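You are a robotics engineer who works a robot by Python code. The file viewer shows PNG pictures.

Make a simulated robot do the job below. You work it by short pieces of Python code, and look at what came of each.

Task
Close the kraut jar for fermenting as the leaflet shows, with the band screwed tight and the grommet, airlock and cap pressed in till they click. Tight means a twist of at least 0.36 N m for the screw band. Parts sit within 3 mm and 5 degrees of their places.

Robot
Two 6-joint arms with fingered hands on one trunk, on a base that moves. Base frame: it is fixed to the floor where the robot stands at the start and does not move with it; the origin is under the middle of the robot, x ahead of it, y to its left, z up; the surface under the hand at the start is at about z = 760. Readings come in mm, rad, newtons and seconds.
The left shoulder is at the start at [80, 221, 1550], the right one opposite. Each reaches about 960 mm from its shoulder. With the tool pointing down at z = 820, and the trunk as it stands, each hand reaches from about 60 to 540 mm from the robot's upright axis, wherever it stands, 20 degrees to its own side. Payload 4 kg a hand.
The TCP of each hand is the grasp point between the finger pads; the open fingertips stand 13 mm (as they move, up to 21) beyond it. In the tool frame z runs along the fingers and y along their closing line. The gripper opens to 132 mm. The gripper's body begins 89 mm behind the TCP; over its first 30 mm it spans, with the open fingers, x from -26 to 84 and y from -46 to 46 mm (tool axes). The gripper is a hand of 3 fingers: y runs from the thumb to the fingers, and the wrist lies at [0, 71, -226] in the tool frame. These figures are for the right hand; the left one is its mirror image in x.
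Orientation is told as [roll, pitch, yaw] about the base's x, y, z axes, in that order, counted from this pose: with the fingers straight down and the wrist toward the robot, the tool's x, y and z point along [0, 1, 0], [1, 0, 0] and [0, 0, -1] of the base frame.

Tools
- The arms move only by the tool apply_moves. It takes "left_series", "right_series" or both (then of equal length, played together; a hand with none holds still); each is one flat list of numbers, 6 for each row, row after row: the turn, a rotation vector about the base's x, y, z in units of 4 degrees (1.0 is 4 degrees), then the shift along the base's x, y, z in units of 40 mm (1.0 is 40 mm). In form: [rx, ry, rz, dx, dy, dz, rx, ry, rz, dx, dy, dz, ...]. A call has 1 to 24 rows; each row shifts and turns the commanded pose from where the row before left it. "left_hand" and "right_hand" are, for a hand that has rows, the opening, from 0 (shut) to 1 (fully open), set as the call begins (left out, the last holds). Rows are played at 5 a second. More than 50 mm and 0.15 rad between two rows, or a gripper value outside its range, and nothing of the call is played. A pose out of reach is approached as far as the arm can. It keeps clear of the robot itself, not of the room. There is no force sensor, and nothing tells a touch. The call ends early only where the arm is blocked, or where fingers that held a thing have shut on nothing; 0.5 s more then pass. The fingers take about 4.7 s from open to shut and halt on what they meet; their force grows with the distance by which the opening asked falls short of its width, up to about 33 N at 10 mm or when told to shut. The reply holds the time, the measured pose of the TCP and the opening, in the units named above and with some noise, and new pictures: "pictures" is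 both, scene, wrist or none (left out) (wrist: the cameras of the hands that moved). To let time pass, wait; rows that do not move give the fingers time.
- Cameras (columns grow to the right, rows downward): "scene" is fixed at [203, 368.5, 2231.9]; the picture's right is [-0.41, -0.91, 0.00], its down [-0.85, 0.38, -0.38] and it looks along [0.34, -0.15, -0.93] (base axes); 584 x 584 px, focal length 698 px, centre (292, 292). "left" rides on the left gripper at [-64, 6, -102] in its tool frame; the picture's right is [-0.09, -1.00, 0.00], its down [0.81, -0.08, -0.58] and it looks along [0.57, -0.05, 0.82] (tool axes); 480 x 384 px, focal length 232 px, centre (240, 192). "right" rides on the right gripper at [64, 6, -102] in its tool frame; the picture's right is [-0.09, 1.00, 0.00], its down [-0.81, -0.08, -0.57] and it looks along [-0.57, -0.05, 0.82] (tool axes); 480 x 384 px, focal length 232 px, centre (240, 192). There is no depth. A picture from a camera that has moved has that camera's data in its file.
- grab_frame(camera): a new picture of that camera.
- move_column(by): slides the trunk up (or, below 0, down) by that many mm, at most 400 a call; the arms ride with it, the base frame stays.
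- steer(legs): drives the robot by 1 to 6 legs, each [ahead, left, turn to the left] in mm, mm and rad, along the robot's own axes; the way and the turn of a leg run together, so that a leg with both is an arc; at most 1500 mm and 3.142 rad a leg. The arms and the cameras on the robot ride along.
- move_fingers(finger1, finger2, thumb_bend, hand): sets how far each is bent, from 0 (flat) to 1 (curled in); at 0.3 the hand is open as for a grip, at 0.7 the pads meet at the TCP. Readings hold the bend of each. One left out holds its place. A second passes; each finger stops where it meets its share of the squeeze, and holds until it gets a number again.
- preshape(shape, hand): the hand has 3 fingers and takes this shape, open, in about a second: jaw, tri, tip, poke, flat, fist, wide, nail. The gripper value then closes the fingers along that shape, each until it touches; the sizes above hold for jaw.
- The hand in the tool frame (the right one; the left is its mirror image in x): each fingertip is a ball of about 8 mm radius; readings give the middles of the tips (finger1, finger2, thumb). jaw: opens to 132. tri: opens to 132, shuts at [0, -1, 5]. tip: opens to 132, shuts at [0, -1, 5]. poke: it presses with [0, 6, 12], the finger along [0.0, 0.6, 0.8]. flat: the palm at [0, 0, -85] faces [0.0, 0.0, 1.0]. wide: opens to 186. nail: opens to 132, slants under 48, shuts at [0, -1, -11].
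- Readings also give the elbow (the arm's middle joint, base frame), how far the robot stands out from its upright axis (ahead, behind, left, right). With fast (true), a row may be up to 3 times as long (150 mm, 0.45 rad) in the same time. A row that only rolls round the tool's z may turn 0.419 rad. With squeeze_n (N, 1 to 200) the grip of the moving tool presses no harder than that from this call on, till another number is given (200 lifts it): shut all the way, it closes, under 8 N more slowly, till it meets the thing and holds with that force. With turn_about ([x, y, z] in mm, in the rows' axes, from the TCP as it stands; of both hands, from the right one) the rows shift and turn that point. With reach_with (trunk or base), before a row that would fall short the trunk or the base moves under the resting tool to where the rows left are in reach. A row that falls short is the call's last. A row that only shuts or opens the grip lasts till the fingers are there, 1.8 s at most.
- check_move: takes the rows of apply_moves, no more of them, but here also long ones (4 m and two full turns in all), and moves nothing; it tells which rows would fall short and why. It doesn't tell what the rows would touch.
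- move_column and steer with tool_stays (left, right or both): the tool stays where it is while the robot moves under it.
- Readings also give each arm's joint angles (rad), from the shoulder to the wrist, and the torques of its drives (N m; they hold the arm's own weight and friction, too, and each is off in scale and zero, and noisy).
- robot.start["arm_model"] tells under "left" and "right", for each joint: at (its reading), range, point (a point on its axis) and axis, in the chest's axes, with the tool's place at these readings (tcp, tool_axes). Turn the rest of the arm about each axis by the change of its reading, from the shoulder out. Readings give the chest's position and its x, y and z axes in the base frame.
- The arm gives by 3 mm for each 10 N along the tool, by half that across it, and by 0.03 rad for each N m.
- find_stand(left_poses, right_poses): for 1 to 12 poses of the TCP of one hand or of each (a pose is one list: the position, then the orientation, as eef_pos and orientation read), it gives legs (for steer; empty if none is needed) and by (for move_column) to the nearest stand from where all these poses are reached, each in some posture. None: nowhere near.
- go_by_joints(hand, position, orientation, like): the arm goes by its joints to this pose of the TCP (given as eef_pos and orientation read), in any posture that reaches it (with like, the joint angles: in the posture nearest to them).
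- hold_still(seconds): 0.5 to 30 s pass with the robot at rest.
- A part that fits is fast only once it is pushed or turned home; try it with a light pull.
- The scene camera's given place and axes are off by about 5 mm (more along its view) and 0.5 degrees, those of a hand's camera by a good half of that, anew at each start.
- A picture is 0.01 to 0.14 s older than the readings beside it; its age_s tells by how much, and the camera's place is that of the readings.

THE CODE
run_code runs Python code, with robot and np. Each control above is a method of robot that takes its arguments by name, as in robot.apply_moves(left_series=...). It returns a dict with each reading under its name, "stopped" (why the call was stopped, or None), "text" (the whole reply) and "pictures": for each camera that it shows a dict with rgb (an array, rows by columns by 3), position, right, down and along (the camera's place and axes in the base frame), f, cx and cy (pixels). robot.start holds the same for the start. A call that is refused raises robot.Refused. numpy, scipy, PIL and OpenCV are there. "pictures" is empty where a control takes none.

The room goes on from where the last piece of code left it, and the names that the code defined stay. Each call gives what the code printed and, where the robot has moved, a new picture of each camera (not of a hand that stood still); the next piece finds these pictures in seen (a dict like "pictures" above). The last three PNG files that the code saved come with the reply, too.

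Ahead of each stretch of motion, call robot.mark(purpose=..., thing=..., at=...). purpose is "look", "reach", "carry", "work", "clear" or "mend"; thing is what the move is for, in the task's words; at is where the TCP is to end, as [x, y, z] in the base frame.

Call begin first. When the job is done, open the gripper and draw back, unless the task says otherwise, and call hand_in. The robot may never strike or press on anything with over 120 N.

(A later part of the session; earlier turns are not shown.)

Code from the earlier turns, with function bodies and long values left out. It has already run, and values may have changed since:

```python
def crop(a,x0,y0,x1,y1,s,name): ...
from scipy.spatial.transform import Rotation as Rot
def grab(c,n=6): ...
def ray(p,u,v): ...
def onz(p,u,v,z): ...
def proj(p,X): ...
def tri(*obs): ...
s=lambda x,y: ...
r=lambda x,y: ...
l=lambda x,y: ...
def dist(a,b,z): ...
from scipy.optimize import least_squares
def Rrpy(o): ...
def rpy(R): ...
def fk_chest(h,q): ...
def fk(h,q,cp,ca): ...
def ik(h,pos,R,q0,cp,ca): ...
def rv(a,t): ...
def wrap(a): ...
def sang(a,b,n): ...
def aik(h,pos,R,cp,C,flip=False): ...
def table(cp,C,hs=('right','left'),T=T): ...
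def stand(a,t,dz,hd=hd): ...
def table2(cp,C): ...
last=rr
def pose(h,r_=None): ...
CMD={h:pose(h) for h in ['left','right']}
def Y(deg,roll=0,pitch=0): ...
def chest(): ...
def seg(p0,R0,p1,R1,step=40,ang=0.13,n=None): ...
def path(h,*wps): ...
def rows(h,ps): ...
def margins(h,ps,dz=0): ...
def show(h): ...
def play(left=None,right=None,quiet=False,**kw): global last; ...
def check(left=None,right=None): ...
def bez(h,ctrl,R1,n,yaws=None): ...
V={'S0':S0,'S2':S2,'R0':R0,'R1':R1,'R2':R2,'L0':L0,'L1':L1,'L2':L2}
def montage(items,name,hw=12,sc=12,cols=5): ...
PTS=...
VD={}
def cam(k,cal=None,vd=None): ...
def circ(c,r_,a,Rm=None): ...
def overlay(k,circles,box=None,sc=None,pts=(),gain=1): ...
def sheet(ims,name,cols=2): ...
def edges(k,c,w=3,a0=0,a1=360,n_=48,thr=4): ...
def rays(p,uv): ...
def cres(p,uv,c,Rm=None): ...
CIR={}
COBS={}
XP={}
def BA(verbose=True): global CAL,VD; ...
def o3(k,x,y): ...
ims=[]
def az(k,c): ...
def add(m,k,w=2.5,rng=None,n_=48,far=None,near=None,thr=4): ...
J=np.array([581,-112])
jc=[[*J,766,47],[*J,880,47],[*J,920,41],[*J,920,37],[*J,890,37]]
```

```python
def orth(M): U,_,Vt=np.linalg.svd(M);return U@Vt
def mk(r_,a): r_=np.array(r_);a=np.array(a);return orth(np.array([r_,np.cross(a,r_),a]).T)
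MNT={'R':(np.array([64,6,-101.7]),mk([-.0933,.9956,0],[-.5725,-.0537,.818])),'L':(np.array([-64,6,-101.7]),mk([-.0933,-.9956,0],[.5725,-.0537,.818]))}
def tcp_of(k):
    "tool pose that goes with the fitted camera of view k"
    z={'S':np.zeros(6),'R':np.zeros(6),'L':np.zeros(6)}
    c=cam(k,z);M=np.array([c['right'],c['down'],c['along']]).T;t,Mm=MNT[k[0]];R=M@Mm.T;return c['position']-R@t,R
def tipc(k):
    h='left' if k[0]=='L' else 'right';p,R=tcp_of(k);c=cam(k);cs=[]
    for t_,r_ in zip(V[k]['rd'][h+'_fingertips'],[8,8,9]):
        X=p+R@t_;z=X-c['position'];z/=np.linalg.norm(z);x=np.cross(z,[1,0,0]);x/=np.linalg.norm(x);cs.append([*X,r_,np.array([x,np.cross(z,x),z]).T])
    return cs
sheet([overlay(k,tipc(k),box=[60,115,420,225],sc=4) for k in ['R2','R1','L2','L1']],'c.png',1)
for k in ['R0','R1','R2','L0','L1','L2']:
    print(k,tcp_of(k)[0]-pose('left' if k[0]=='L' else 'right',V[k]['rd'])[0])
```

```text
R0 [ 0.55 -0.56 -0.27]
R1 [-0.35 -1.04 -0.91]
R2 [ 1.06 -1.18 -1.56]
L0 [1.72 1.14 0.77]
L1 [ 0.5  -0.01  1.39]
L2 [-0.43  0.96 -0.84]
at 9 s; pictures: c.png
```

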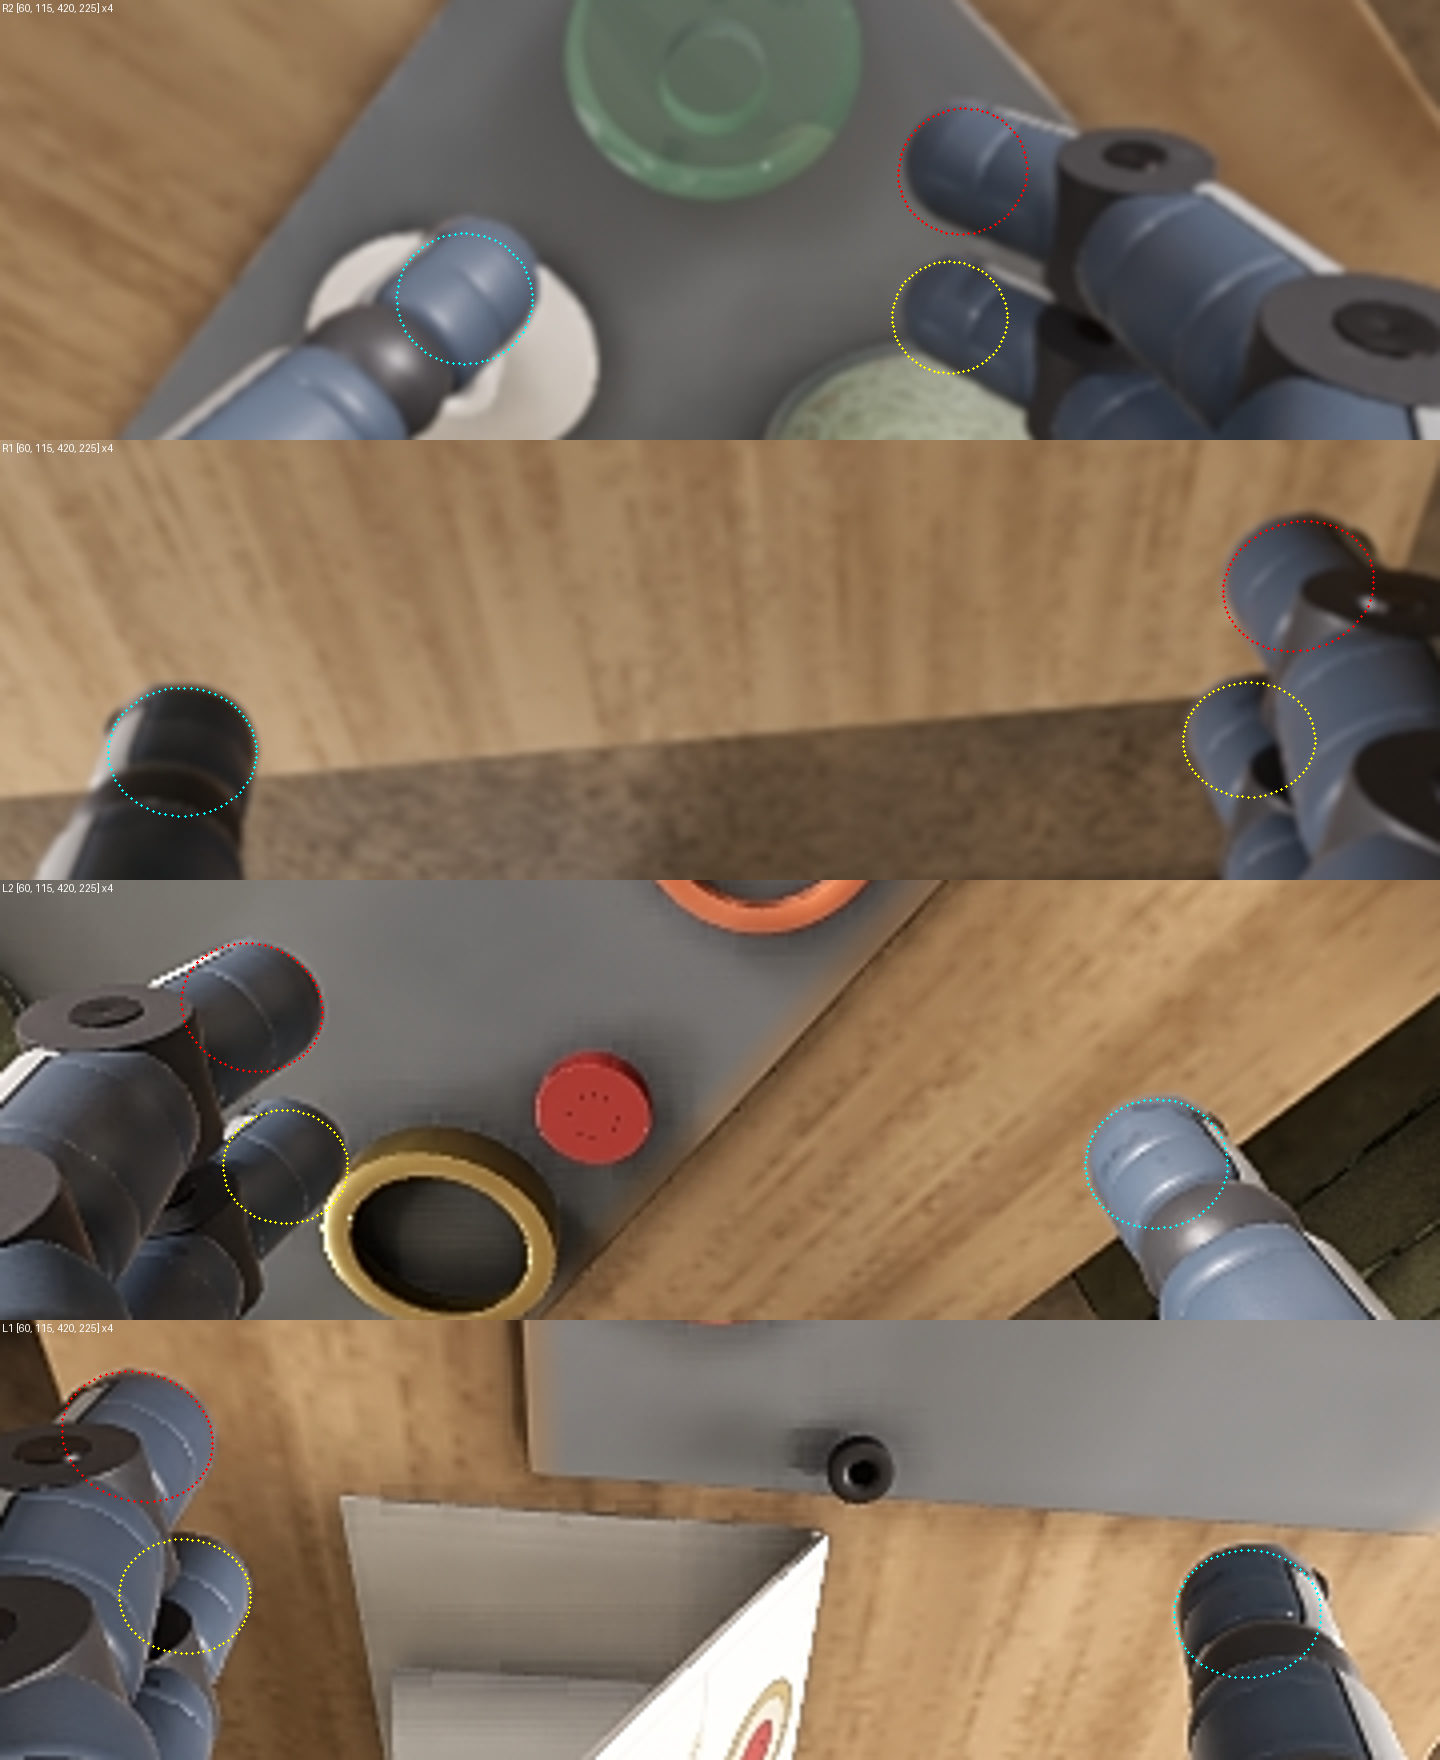

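```python
OFF={};ROFF={};CNT={'R':2,'L':2,'S':2};CUR={}
def upd(h,k):
    p1,R1=tcp_of(k);p2,R2_=pose(h,V[k]['rd']);p=(p1+p2)/2;R=orth(R1+R2_)
    OFF[h]=p-CMD[h][0];ROFF[h]=R@CMD[h][1].T;CUR[h]=k;V[k]['cmd']=CMD[h];return p,R
def snap(h,n=5):
    c=h[0].upper();CNT[c]+=1;k=c+str(CNT[c]);V[k]=grab(h,n);V[k]['rd']=last
    if c!='S':
        p,R=upd(h,k);print(k,'est',p,'rpy',np.degrees(rpy(R)),'off',OFF[h],'cam-tcp',tcp_of(k)[0]-pose(h)[0])
    return k
upd('right','R2');upd('left','L2')
def W(h,p,R=None,**o):
    return (np.array(p,float)-OFF[h],None if R is None else ROFF[h].T@R,o)
Rw=Y(125);g=np.array([494.4,-228.5,793.5])-1.6*Rw[:,1]
robot.mark(purpose='reach',thing='glass weight',at=list(g))
play(right=path('right',W('right',g+[0,0,20],Rw,step=25)),right_hand=0.3)
k=snap('right')
sheet([overlay(k,[CIR[m] for m in ['knob','wtop','wbot']]+tipc(k),sc=7)],'a.png')
```

```text
right t 10.4 pos [ 496.9 -231.9  816. ] err [-1.39  0.02  5.12] rot err deg [ 0.42  0.02 -0.15] yaw 124.9 w 39.1 stopped None chest z 1550.6
   tips [[11.0, 28.3, 4.9], [-11.6, 27.9, 4.8], [0.6, -29.8, 3.7]] bend [0.58, 0.58, 0.58] q [-0.29, -0.18, 0.0, 1.463, -0.707, -0.988, -1.822] tau [1.23, 6.18, 0.19, 5.38, -0.45, 0.22, 0.21]
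R3 est [ 496.7  -232.65  815.08] rpy [ -0.19   0.03 124.93] off [-1.59 -0.73  4.2 ] cam-tcp [-0.39 -1.51 -1.84]
at 10 s; pictures: scene, right, a.png
```

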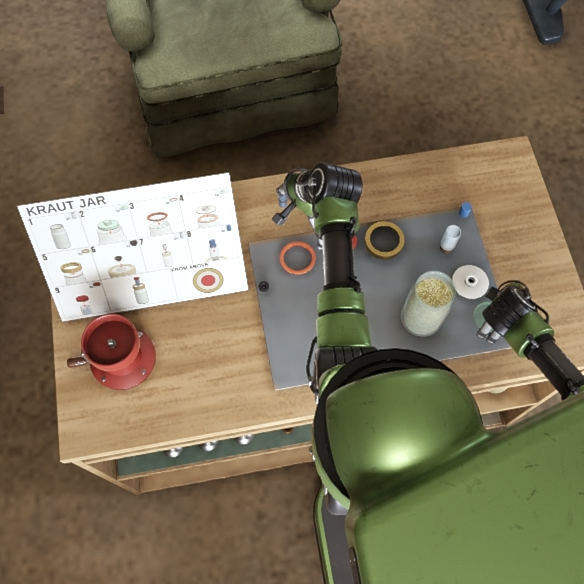

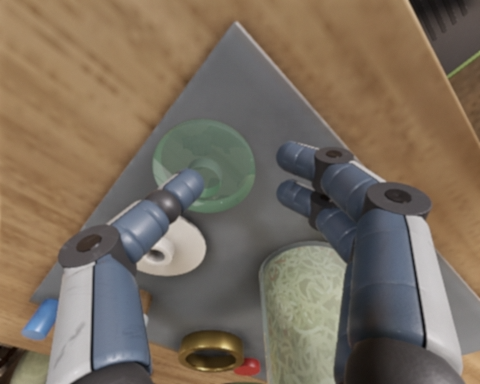

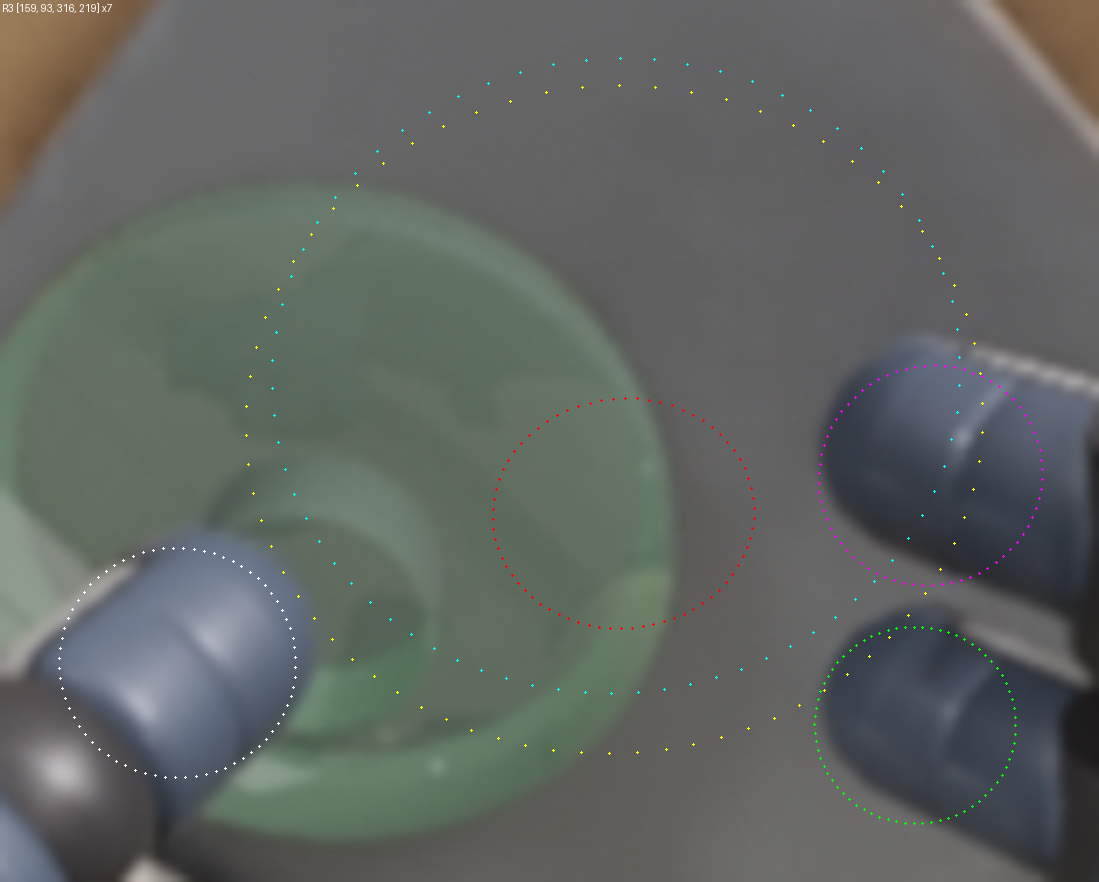

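```python
print(proj(cam('R3'),XP['A']))
ks=snap('scene')
sheet([overlay('R3',[CIR[m] for m in ['knob','wtop','lid','bin','cap','float']]+[[581,-112,767,45]],box=[0,0,480,384],sc=3,pts=[proj(cam('R3'),XP['A'])])],'a.png')
sheet([overlay(k_,[CIR[m] for m in ['knob','wtop','lid']],box=[395,255,565,375],sc=5) for k_ in ['S2',ks]],'b.png')
print(last['text'])
```

```text
[236.48  22.72]
time_s: 10.4
left_eef_pos: [810.5, 78.3, 969.2]
left_orientation: [0.0, 0.002, -2.793]
left_width: 105.4
left_shape: jaw
left_bend: [0.38, 0.38, 0.38]
left_fingertips: [[-11.6, 60.4, 5.7], [12.4, 60.2, 5.2], [-0.1, -61.3, 4.4]]
left_joint angles: [-0.134, 0.337, 0.0, 1.307, -0.494, -1.131, -2.318]
left_joint torques: [1.63, 16.66, 0.38, 7.26, -0.23, 0.61, -0.17]
left_elbow: [420.8, 182.7, 1209.4]
right_eef_pos: [496.9, -231.9, 816.0]
right_orientation: [-0.004, 0.001, 2.18]
right_width: 39.1
right_shape: jaw
right_bend: [0.58, 0.58, 0.58]
right_fingertips: [[11.0, 28.3, 4.9], [-11.6, 27.9, 4.8], [0.6, -29.8, 3.7]]
right_joint angles: [-0.29, -0.18, 0.0, 1.463, -0.707, -0.988, -1.822]
right_joint torques: [1.23, 6.18, 0.19, 5.38, -0.45, 0.22, 0.21]
right_elbow: [136.9, -185.1, 1172.1]
right joints allow a turn about the tool's z of: [5.411, -0.698]
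trunk travel left (down, up): [-803.0, 37.0]
robot x, y, heading: [140.3, 50.0, -0.249]
stands out: [711.0, 290.0, 301.0, 310.0]
chest position: [144.6, 46.1, 1550.6]
chest axes: [[0.9702, -0.2423, -0.0021], [0.2423, 0.9702, 0.0], [0.002, -0.0006, 1.0]]
at 10 s; pictures: a.png, b.png
```

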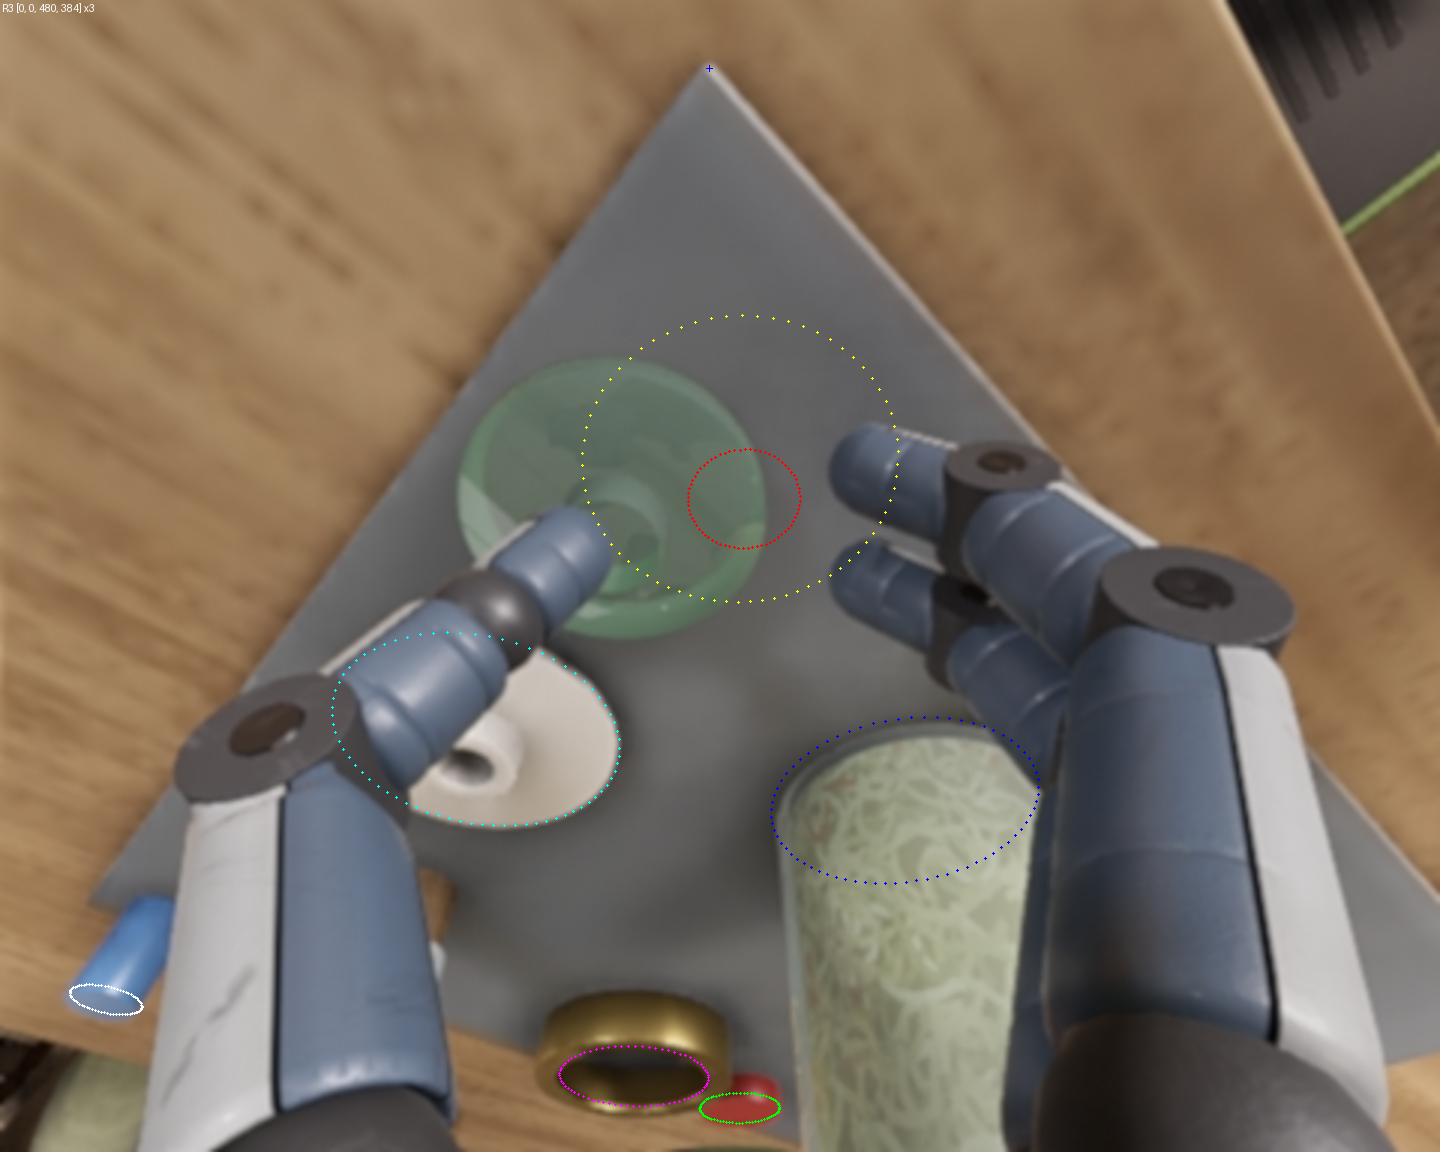

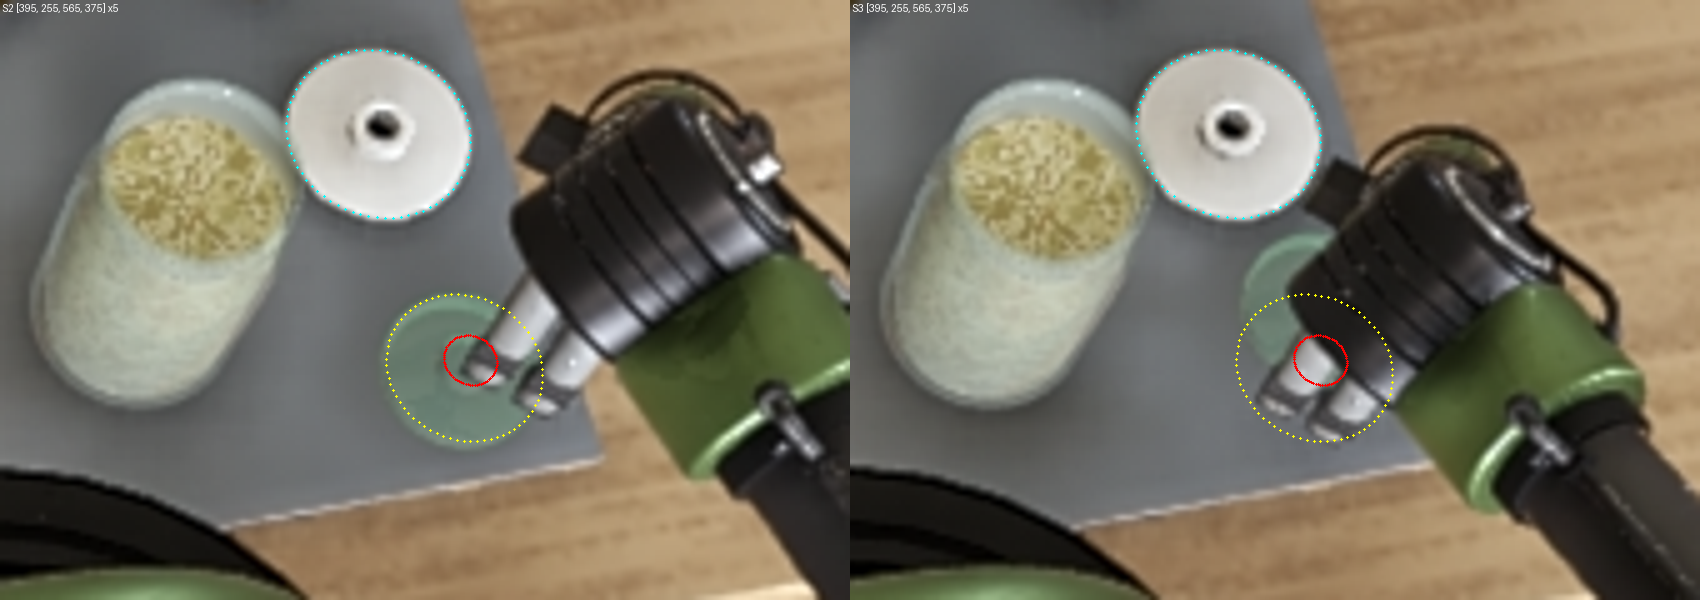

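```python
def fitbody(obs,c0,parts,free=(0,1),Rm=None,iters=(4,2),verbose=True,tilt=False):
    """parts: name->(dz,r); obs: (view,part,mode,half[,n]) ; fits body origin (and tilt)"""
    c=np.array(c0,float);Rb=np.eye(3) if Rm is None else Rm;free=list(free)
    for w in iters:
        E=[]
        for o in obs:
            k,pn,mode,hf=o[:4];dz,r_=parts[pn];cc=[*(c+Rb[:,2]*dz),r_,Rb];a=az(k,c)+(180 if mode=='far' else 0 if mode=='near' else mode)
            E.append((cam(k),pn,edges(k,cc,w,a-hf,a+hf,max(8,int(hf/3)),thr=3)))
        def un(x):
            c1=c.copy();c1[free]+=x[:len(free)];return c1,(Rot.from_rotvec([x[-2]/57.3,x[-1]/57.3,0]).as_matrix()@Rb if tilt else Rb)
        def f(x,sep=False):
            c1,R1=un(x);o=[cres(p,uv,np.r_[c1+R1[:,2]*parts[pn][0],parts[pn][1]],R1) for p,pn,uv in E]
            return o if sep else np.concatenate(o)
        s_=least_squares(f,np.zeros(len(free)+2*tilt),loss='cauchy',f_scale=.5);res=f(s_.x,True);c,Rb=un(s_.x)
    if verbose: print('fit',c,'axis',Rb[:2,2]*57.3,[(o[0],o[1],len(e),round(float(np.median(e)),2) if len(e) else None,round(float(np.median(abs(e))),2) if len(e) else None) for o,e in zip(obs,res)])
    return (c,Rb) if tilt else c
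def body(c,parts,Rb=None):
    Rb=np.eye(3) if Rb is None else Rb
    return [[*(np.array(c)+Rb[:,2]*dz),r_,Rb] for dz,r_ in parts.values()]
PTS['A'].append(('R3',236.2,21.3));add('lid','R3');add('bin','R3',2);add('cap','R3',1.5,far=90,n_=20);add('float','R3',2,far=90,n_=20)
BA()
WP={'bot':(2,33.8),'top':(11.5,34.2),'knob':(24,11.5),'kb':(12,11.5)}
c0=onz(cam('R3'),612/3,505/3,779);c0[2]=767.5
cw=fitbody([('R3','top','far',80),('R3','bot','near',60)],c0,WP,iters=(5,3,2))
sheet([overlay('R3',body(cw,WP),sc=7),overlay('S3',body(cw,WP),sc=10)],'a.png')
```

```text
S [-0.68 -1.46 -2.24 -0.03 -3.06 -6.58] +- [3.4  3.41 2.7  2.15 2.13 1.46]
R [-0.22 -3.35 -2.36  2.78  4.72 -0.23] +- [0.6  1.22 1.54 2.04 1.72 1.59]
L [ 0.26 -0.56 -3.1   0.13 -0.86 -0.6 ] +- [0.76 1.27 1.56 2.31 1.97 1.72]
A [ 435.   -270.07  766.54] [[0.1, 0.5], [-0.1, -0.0], [-0.0, -0.2], [-0.1, 0.1], [-0.1, -0.1]]
D [557.73 254.77 767.08] [[0.1, -0.2], [0.3, 0.1], [-0.2, 0.1], [-0.1, -0.1]]
C [906.66 173.61 767.35] [[-0.1, 0.2], [0.1, -0.1], [0.4, -0.1], [0.4, 0.2]]
E [986.72 175.44 758.95] [[-0.1, 0.1], [-0.1, -0.1]]
F [ 907.21 -583.05  758.76] [[-0.0, -0.0], [-0.0, -0.0]]
lidhole [ 609.67 -249.53  785.3 ] [[0.0, 0.0], [0.0, -0.0]]
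floattop [ 774.15 -323.86  800.25] [[-0.0, 0.1], [-0.0, 0.1], [-0.0, -0.1], [0.1, 0.0]]
grom [784.22 184.96 781.7 ] [[-0.2, 0.2], [0.0, -0.2], [0.2, 0.2]]
captop [814.09 -38.56 777.43] [[-0.0, 0.1], [0.0, 0.0]]
lid [ 609.62 -250.51  774.71   41.56] +- [0.42 0.4  1.9  0.11] [('S0', 0.09), ('R0', 0.08), ('R1', 0.11), ('R3', 0.28)]
gout [821.67  85.6  774.21  41.25] +- [0.53 0.52 2.15 0.18] [('S2', 0.09), ('L1', 0.06), ('L2', 0.11)]
gin [821.45  85.55 774.31  32.76] +- [0.53 0.52 2.16 0.15] [('S2', 0.19), ('L1', 0.15), ('L2', 0.22)]
bin [ 780.19 -116.09  786.59   34.18] +- [0.48 0.46 1.91 0.13] [('S0', 0.11), ('L2', 0.22), ('R2', 0.28), ('R3', 0.71)]
wtop [ 494.89 -228.72  778.93   34.25] +- [0.48 0.46 2.   0.27] [('S0', 0.34), ('R0', 0.12), ('R1', 0.06), ('R2', 0.09)]
wbot [ 494.18 -228.64  769.35   33.47] +- [0.46 0.46 2.04 0.27] [('S0', 0.17), ('R0', 0.13), ('R1', 0.09), ('R2', 0.15)]
float [ 773.71 -324.52  800.64   11.47] +- [0.57 0.51 1.96 0.12] [('S0', 0.07), ('R0', 0.06), ('R1', 0.09), ('L2', 0.15), ('R3', 0.26)]
cap [814.1  -38.96 777.6   21.05] +- [0.5  0.5  1.94 0.17] [('S0', 0.07), ('L2', 0.09), ('R2', 0.1), ('R3', 0.12)]
fit [ 518.47 -247.58  767.5 ] axis [0. 0.] [('R3', 'top', 20, -0.42, 0.42), ('R3', 'bot', 19, -0.2, 0.21)]
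at 10 s; pictures: a.png
```

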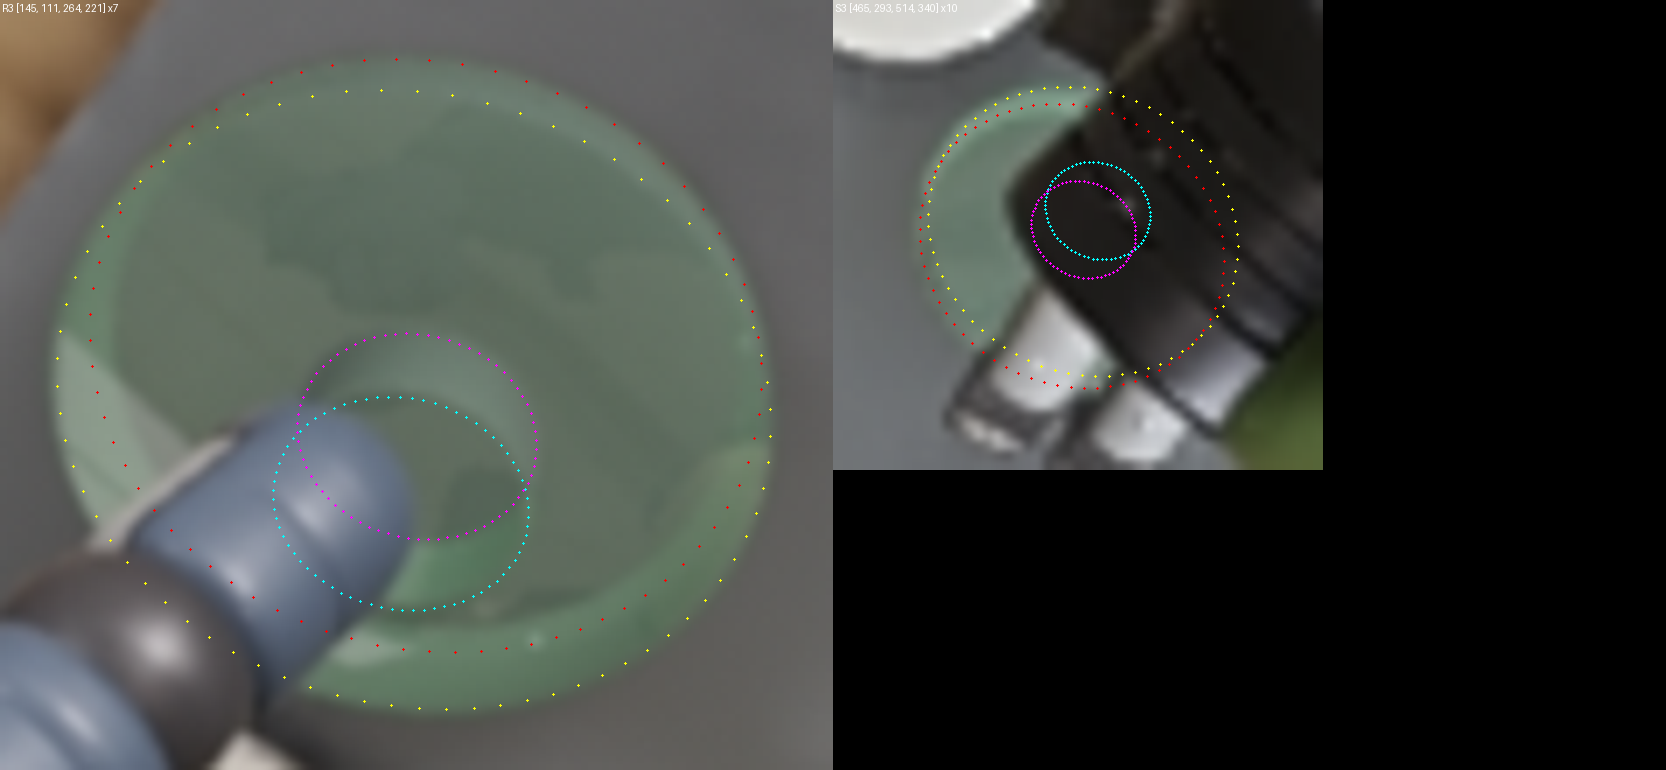

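```python
g=np.array([cw[0],cw[1],793.0])-1.6*Rw[:,1]
robot.mark(purpose='reach',thing='glass weight',at=list(g))
play(right=path('right',W('right',g+[0,0,17],Rw,n=2),W('right',g,Rw,n=3)))
k=snap('right')
cw2=fitbody([(k,'top','far',50),(k,'bot','near',60)],cw,WP)
sheet([overlay(k,body(cw2,WP)+tipc(k),sc=7)],'a.png')
```

```text
right t 11.7 pos [ 519.2 -247.4  794.6] err [-1.78  0.75  5.8 ] rot err deg [ 0.18  0.11 -0.22] yaw 124.9 w 39.4 stopped None chest z 1549.8
   tips [[11.0, 28.3, 4.9], [-11.6, 27.9, 4.8], [0.6, -29.8, 3.7]] bend [0.58, 0.58, 0.58] q [-0.241, -0.094, 0.0, 1.318, -0.731, -0.916, -1.817] tau [1.24, 5.68, 0.23, 3.22, -0.28, 0.19, 0.24]
R4 est [ 519.47 -247.72  795.37] rpy [  0.17   0.23 124.92] off [-1.51  0.43  6.57] cam-tcp [ 0.53 -0.64  1.54]
fit [ 518.95 -246.99  767.5 ] axis [0. 0.] [('R4', 'top', 7, -1.53, 1.53), ('R4', 'bot', 20, -0.12, 0.22)]
at 12 s; pictures: scene, right, a.png
```

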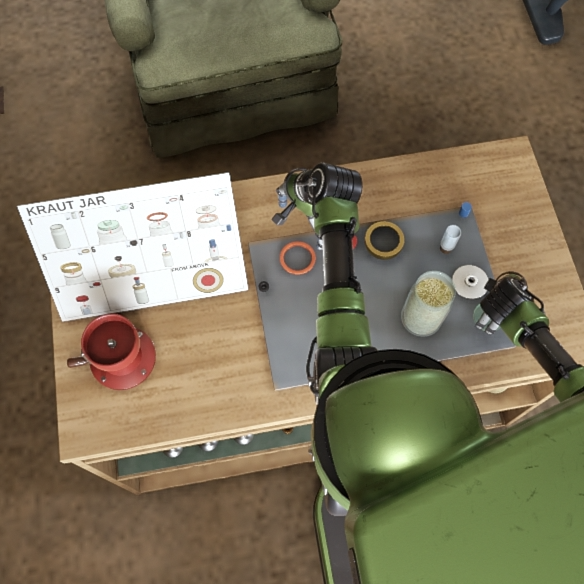

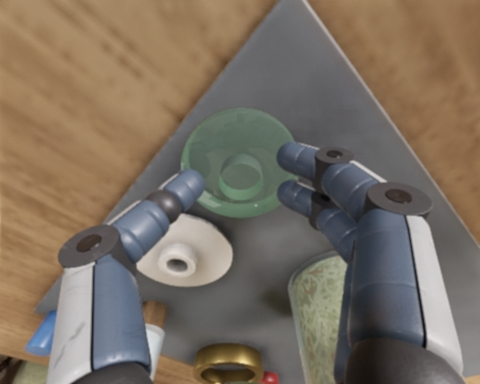

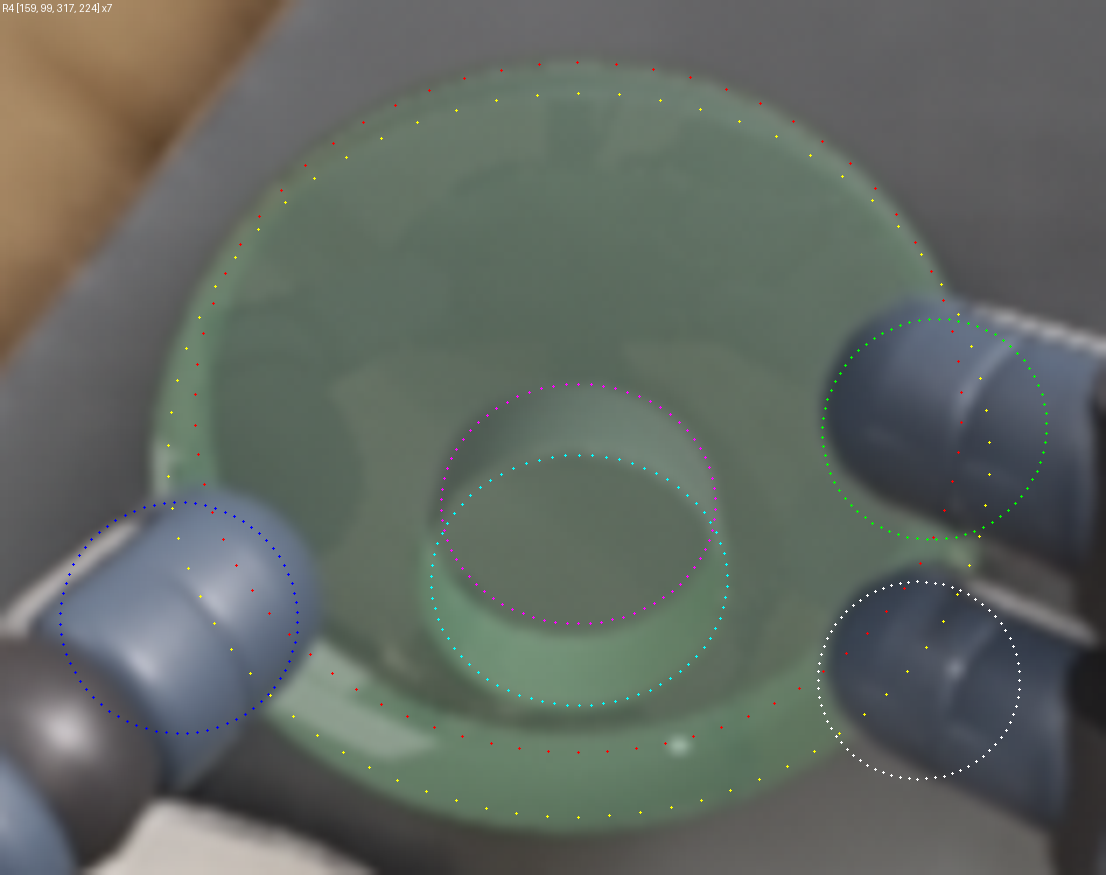

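```python
def still(h,n=1): return [CMD[h]]*n
def rel(h,d,**o): return path(h,(CMD[h][0]+np.array(d,float),None,o))
play(right=still('right',1),right_hand=0,squeeze_n=14)
k=snap('right');sheet([overlay(k,body(cw2,WP)+tipc(k),sc=7)],'a.png')
```

```text
right t 13.5 pos [ 520.9 -249.1  795.5] err [-0.08 -0.95  6.7 ] rot err deg [ 0.2  -0.01 -0.22] yaw 124.9 w 19.0 stopped None chest z 1549.7
   tips [[11.5, 14.9, 3.9], [-11.9, 16.2, 3.7], [0.2, -16.3, 3.6]] bend [0.66, 0.66, 0.65] q [-0.239, -0.094, 0.0, 1.316, -0.733, -0.915, -1.815] tau [0.43, 5.14, 0.01, 3.68, 0.04, -0.05, 0.29]
R5 est [ 520.48 -249.19  794.91] rpy [  0.08   0.31 124.9 ] off [-0.5  -1.04  6.11] cam-tcp [-0.84 -0.19 -1.18]
at 14 s; pictures: scene, right, a.png
```

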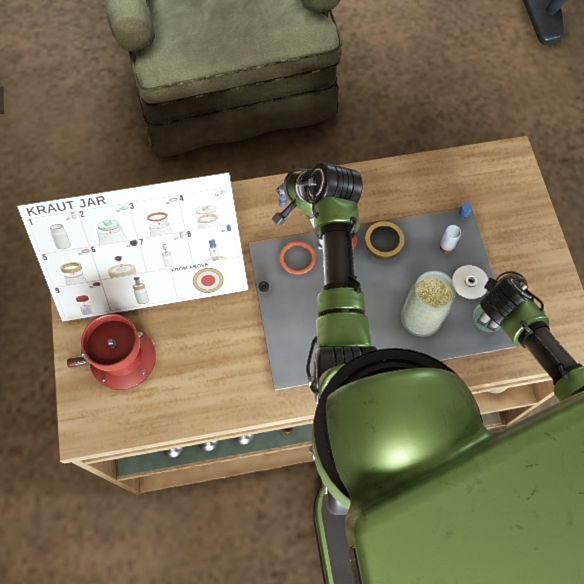

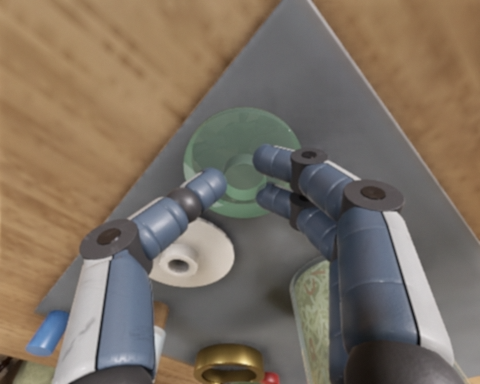

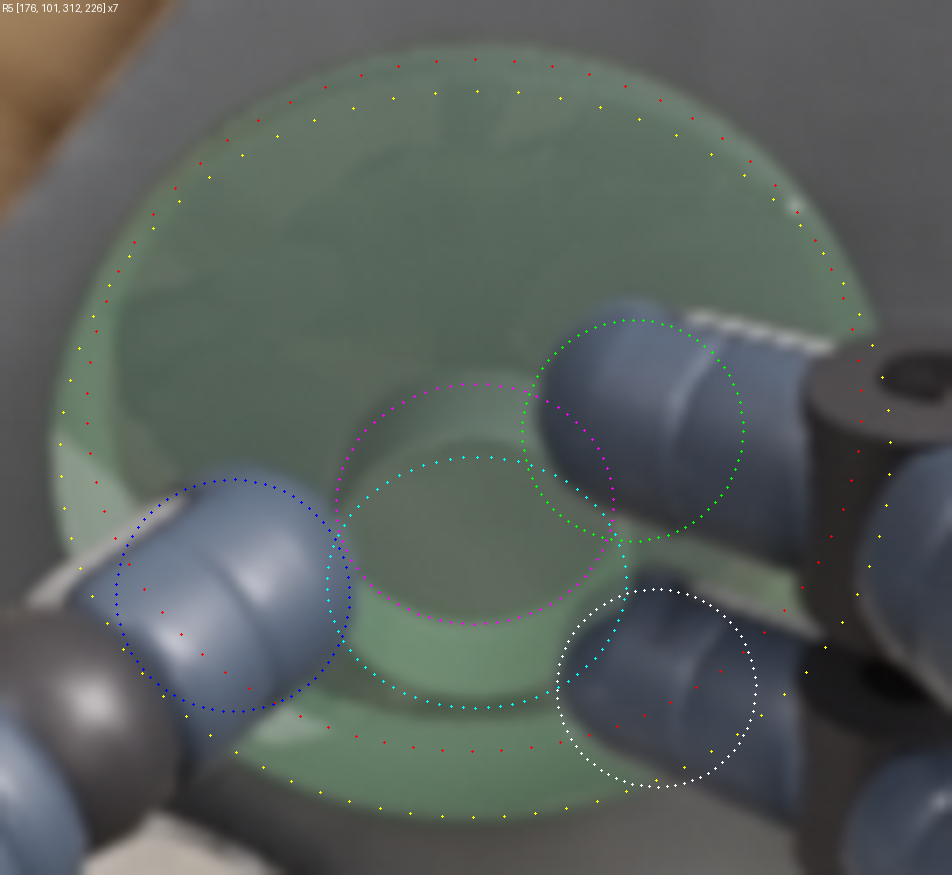

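```python
robot.mark(purpose='carry',thing='glass weight',at=[581,-113,925])
p=path('right',W('right',[520,-249,815],None,n=2),W('right',[522,-235,930],Y(143),step=35),W('right',[531,-200,980],Y(150),step=35))
print(margins('right',p).min());play(right=p)
k=snap('right');J=np.array([581,-112.])
jc=[[*J,927,41],[*J,927,36],[*J,897,37]]
sheet([overlay(k,jc,box=[120,90,380,340],sc=5)],'a.png')
```

```text
0.5011343574512646
right t 15.7 pos [ 528.4 -197.5  974.9] err [-3.1   1.46  1.01] rot err deg [-0.09 -0.05  0.12] yaw 150.3 w 18.4 stopped None chest z 1549.7
   tips [[12.1, 15.4, 3.6], [-11.9, 16.2, 3.7], [0.2, -16.3, 3.6]] bend [0.66, 0.66, 0.65] q [-0.332, -0.218, 0.0, 1.974, -0.41, -1.18, -2.496] tau [1.06, 6.56, 0.06, 6.68, -0.38, 0.41, 0.22]
R6 est [ 528.03 -197.75  974.68] rpy [  0.2    0.05 150.41] off [-3.47  1.21  0.79] cam-tcp [-0.74 -0.5  -0.45]
at 16 s; pictures: scene, right, a.png
```

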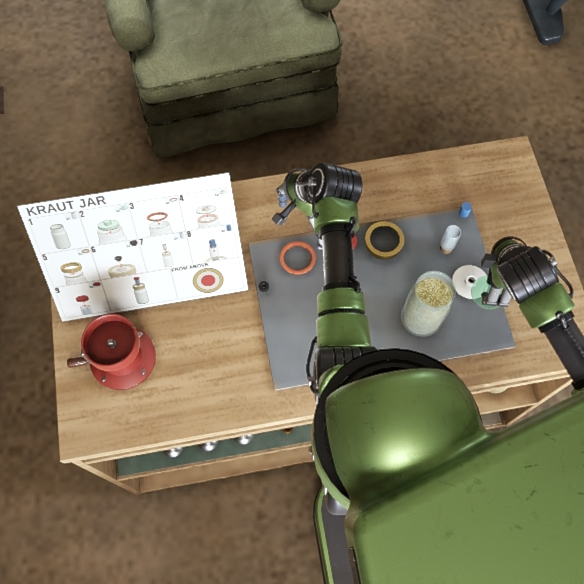

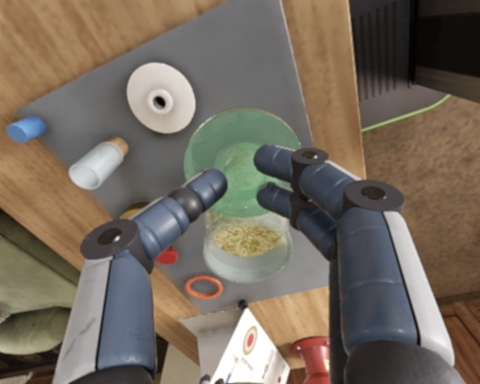

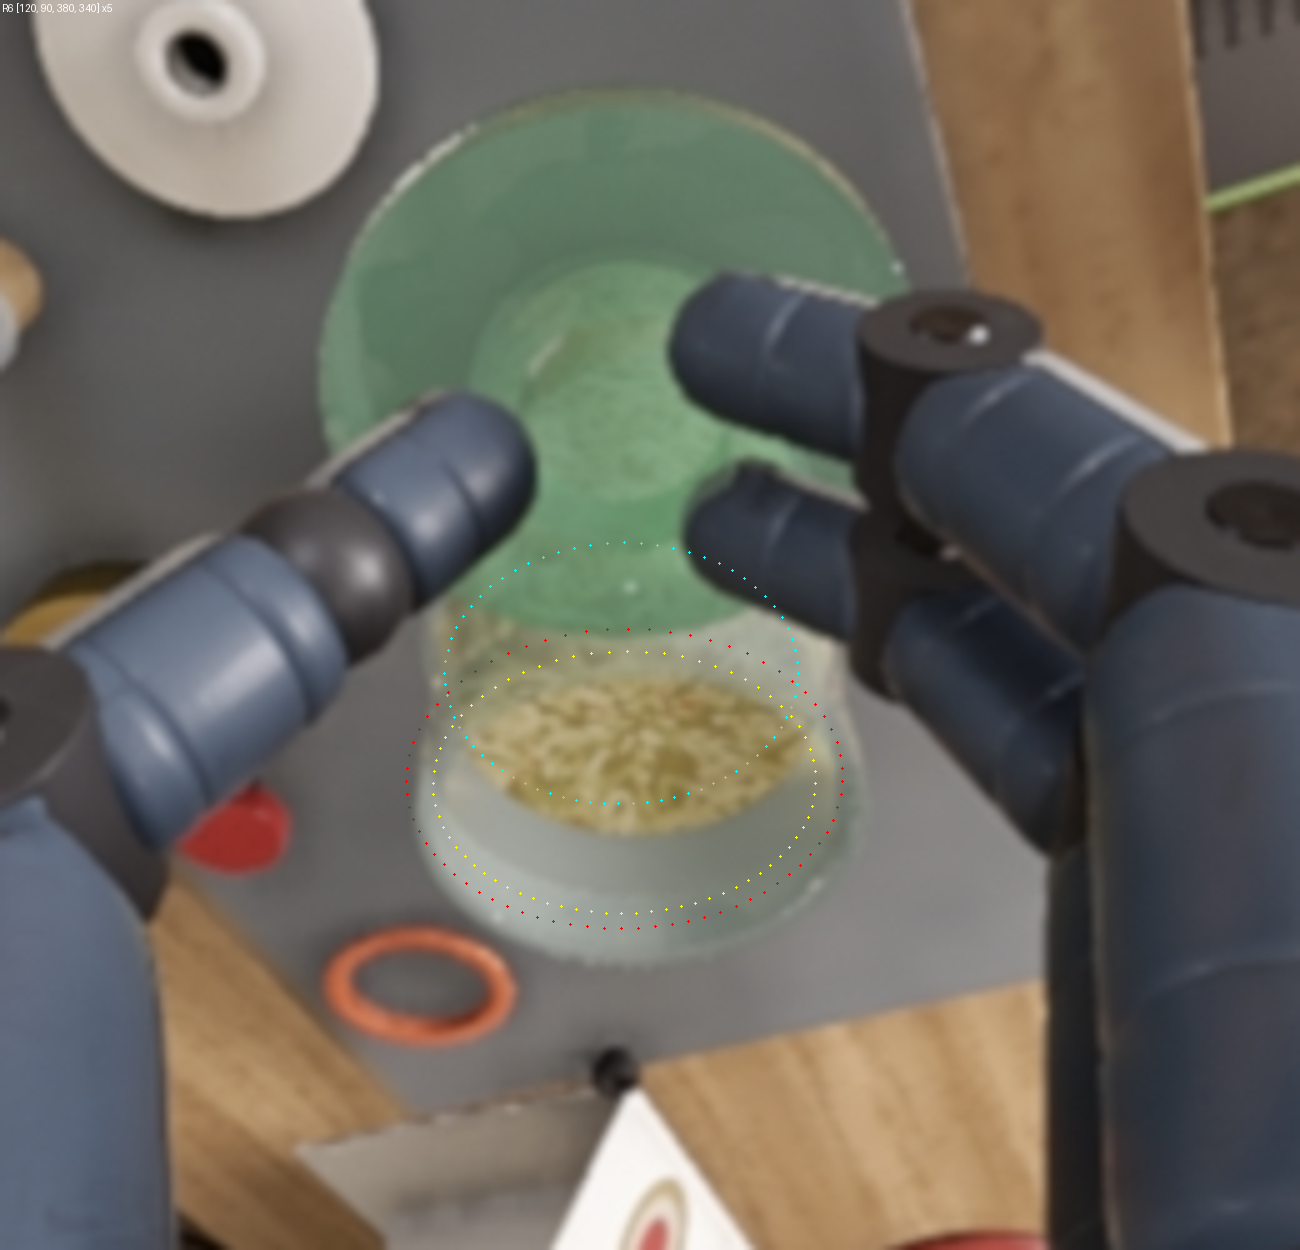

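```python
add('lid','R6');add('lid','R4');add('gout','R6',3);add('float','R6',2,far=90,n_=20)
PTS['E'].append(('R6',120+296/5,90+1149/5));PTS['C'].append(('R6',120+407/5,90+1119/5))
CIR['rim']=np.array([579,-110,937,40.]);CIR['kraut']=np.array([579,-110,907,36.])
for it,w in enumerate([4,2]):
    for k in ['S0','R6']: add('rim',k,w,far=85);add('kraut',k,w,far=45)
    BA(it==1)
J=CIR['rim'][:2]
jc=[CIR['rim'],[*J,CIR['rim'][2],36],CIR['kraut'],[*J,770,44.5],[*J,890,44.5]]
sheet([overlay('R6',jc,box=[185,180,310,300],sc=7),overlay('S0',jc,sc=10),overlay('R2',jc,box=[230,180,400,384],sc=4),overlay('L2',jc,box=[0,100,120,260],sc=5)],'a.png')
print(VD['R6'])
```

```text
S [-0.97 -3.49 -1.95 -1.36 -2.77 -6.87] +- [3.36 2.77 2.63 1.74 2.11 1.37]
R [-0.14 -3.37 -2.09  3.36  3.75 -0.62] +- [0.53 1.18 1.51 1.66 1.53 1.34]
L [ 0.47 -0.65 -3.11  0.16 -1.25 -1.19] +- [0.74 1.24 1.53 2.2  1.93 1.66]
A [ 435.1  -270.    766.97] [[0.1, 0.5], [-0.1, -0.0], [-0.1, -0.2], [-0.1, 0.1], [-0.1, -0.1]]
D [557.67 254.52 766.89] [[0.1, -0.2], [0.3, 0.0], [-0.2, 0.1], [0.0, -0.0]]
C [905.89 173.46 768.37] [[-0.0, 0.1], [0.0, -0.1], [0.7, 0.1], [0.3, 0.1], [-0.4, -0.1]]
E [985.94 175.29 759.79] [[-0.0, 0.2], [-0.1, -0.0], [-0.2, -0.1]]
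F [ 906.87 -582.56  759.11] [[-0.0, -0.1], [-0.1, -0.0]]
lidhole [ 609.62 -249.53  785.54] [[0.0, 0.0], [0.0, -0.0]]
floattop [ 773.95 -323.79  800.43] [[0.0, 0.2], [-0.0, 0.1], [0.0, -0.1], [0.1, 0.0]]
grom [784.05 184.8  781.89] [[-0.2, 0.2], [0.0, -0.1], [0.2, 0.2]]
captop [813.93 -38.6  777.44] [[-0.0, 0.1], [0.0, 0.0]]
lid [ 609.56 -250.49  775.     41.55] +- [0.35 0.34 1.87 0.09] [('S0', 0.08), ('R0', 0.07), ('R1', 0.11), ('R3', 0.27), ('R6', 0.11), ('R4', 0.33)]
gout [821.51  85.55 773.99  41.29] +- [0.51 0.5  1.94 0.13] [('S2', 0.1), ('L1', 0.07), ('L2', 0.11), ('R6', 0.33)]
gin [821.28  85.5  774.28  32.76] +- [0.51 0.5  2.04 0.13] [('S2', 0.19), ('L1', 0.15), ('L2', 0.21)]
bin [ 780.05 -116.12  786.67   34.17] +- [0.45 0.42 1.87 0.13] [('S0', 0.12), ('L2', 0.23), ('R2', 0.28), ('R3', 0.73)]
wtop [ 494.87 -228.71  779.26   34.2 ] +- [0.43 0.41 1.97 0.27] [('S0', 0.31), ('R0', 0.12), ('R1', 0.06), ('R2', 0.09)]
wbot [ 494.21 -228.62  769.7    33.45] +- [0.41 0.41 2.01 0.27] [('S0', 0.16), ('R0', 0.13), ('R1', 0.09), ('R2', 0.15)]
float [ 773.47 -324.43  800.87   11.48] +- [0.52 0.43 1.91 0.11] [('S0', 0.09), ('R0', 0.06), ('R1', 0.09), ('L2', 0.14), ('R3', 0.28), ('R6', 0.03)]
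cap [813.95 -39.04 777.6   21.03] +- [0.47 0.47 1.89 0.17] [('S0', 0.08), ('L2', 0.09), ('R2', 0.11), ('R3', 0.12)]
rim [ 582.13 -111.02  936.36   37.29] +- [0.52 0.6  1.93 0.41] [('S0', 0.28), ('R6', 0.32)]
kraut [ 581.6  -107.61  901.66   37.78] +- [0.65 0.77 2.32 1.08] [('S0', 0.25), ('R6', 0.18)]
[-0.58  0.4   0.46 -0.27 -1.07  0.1 ]
at 16 s; pictures: a.png
```

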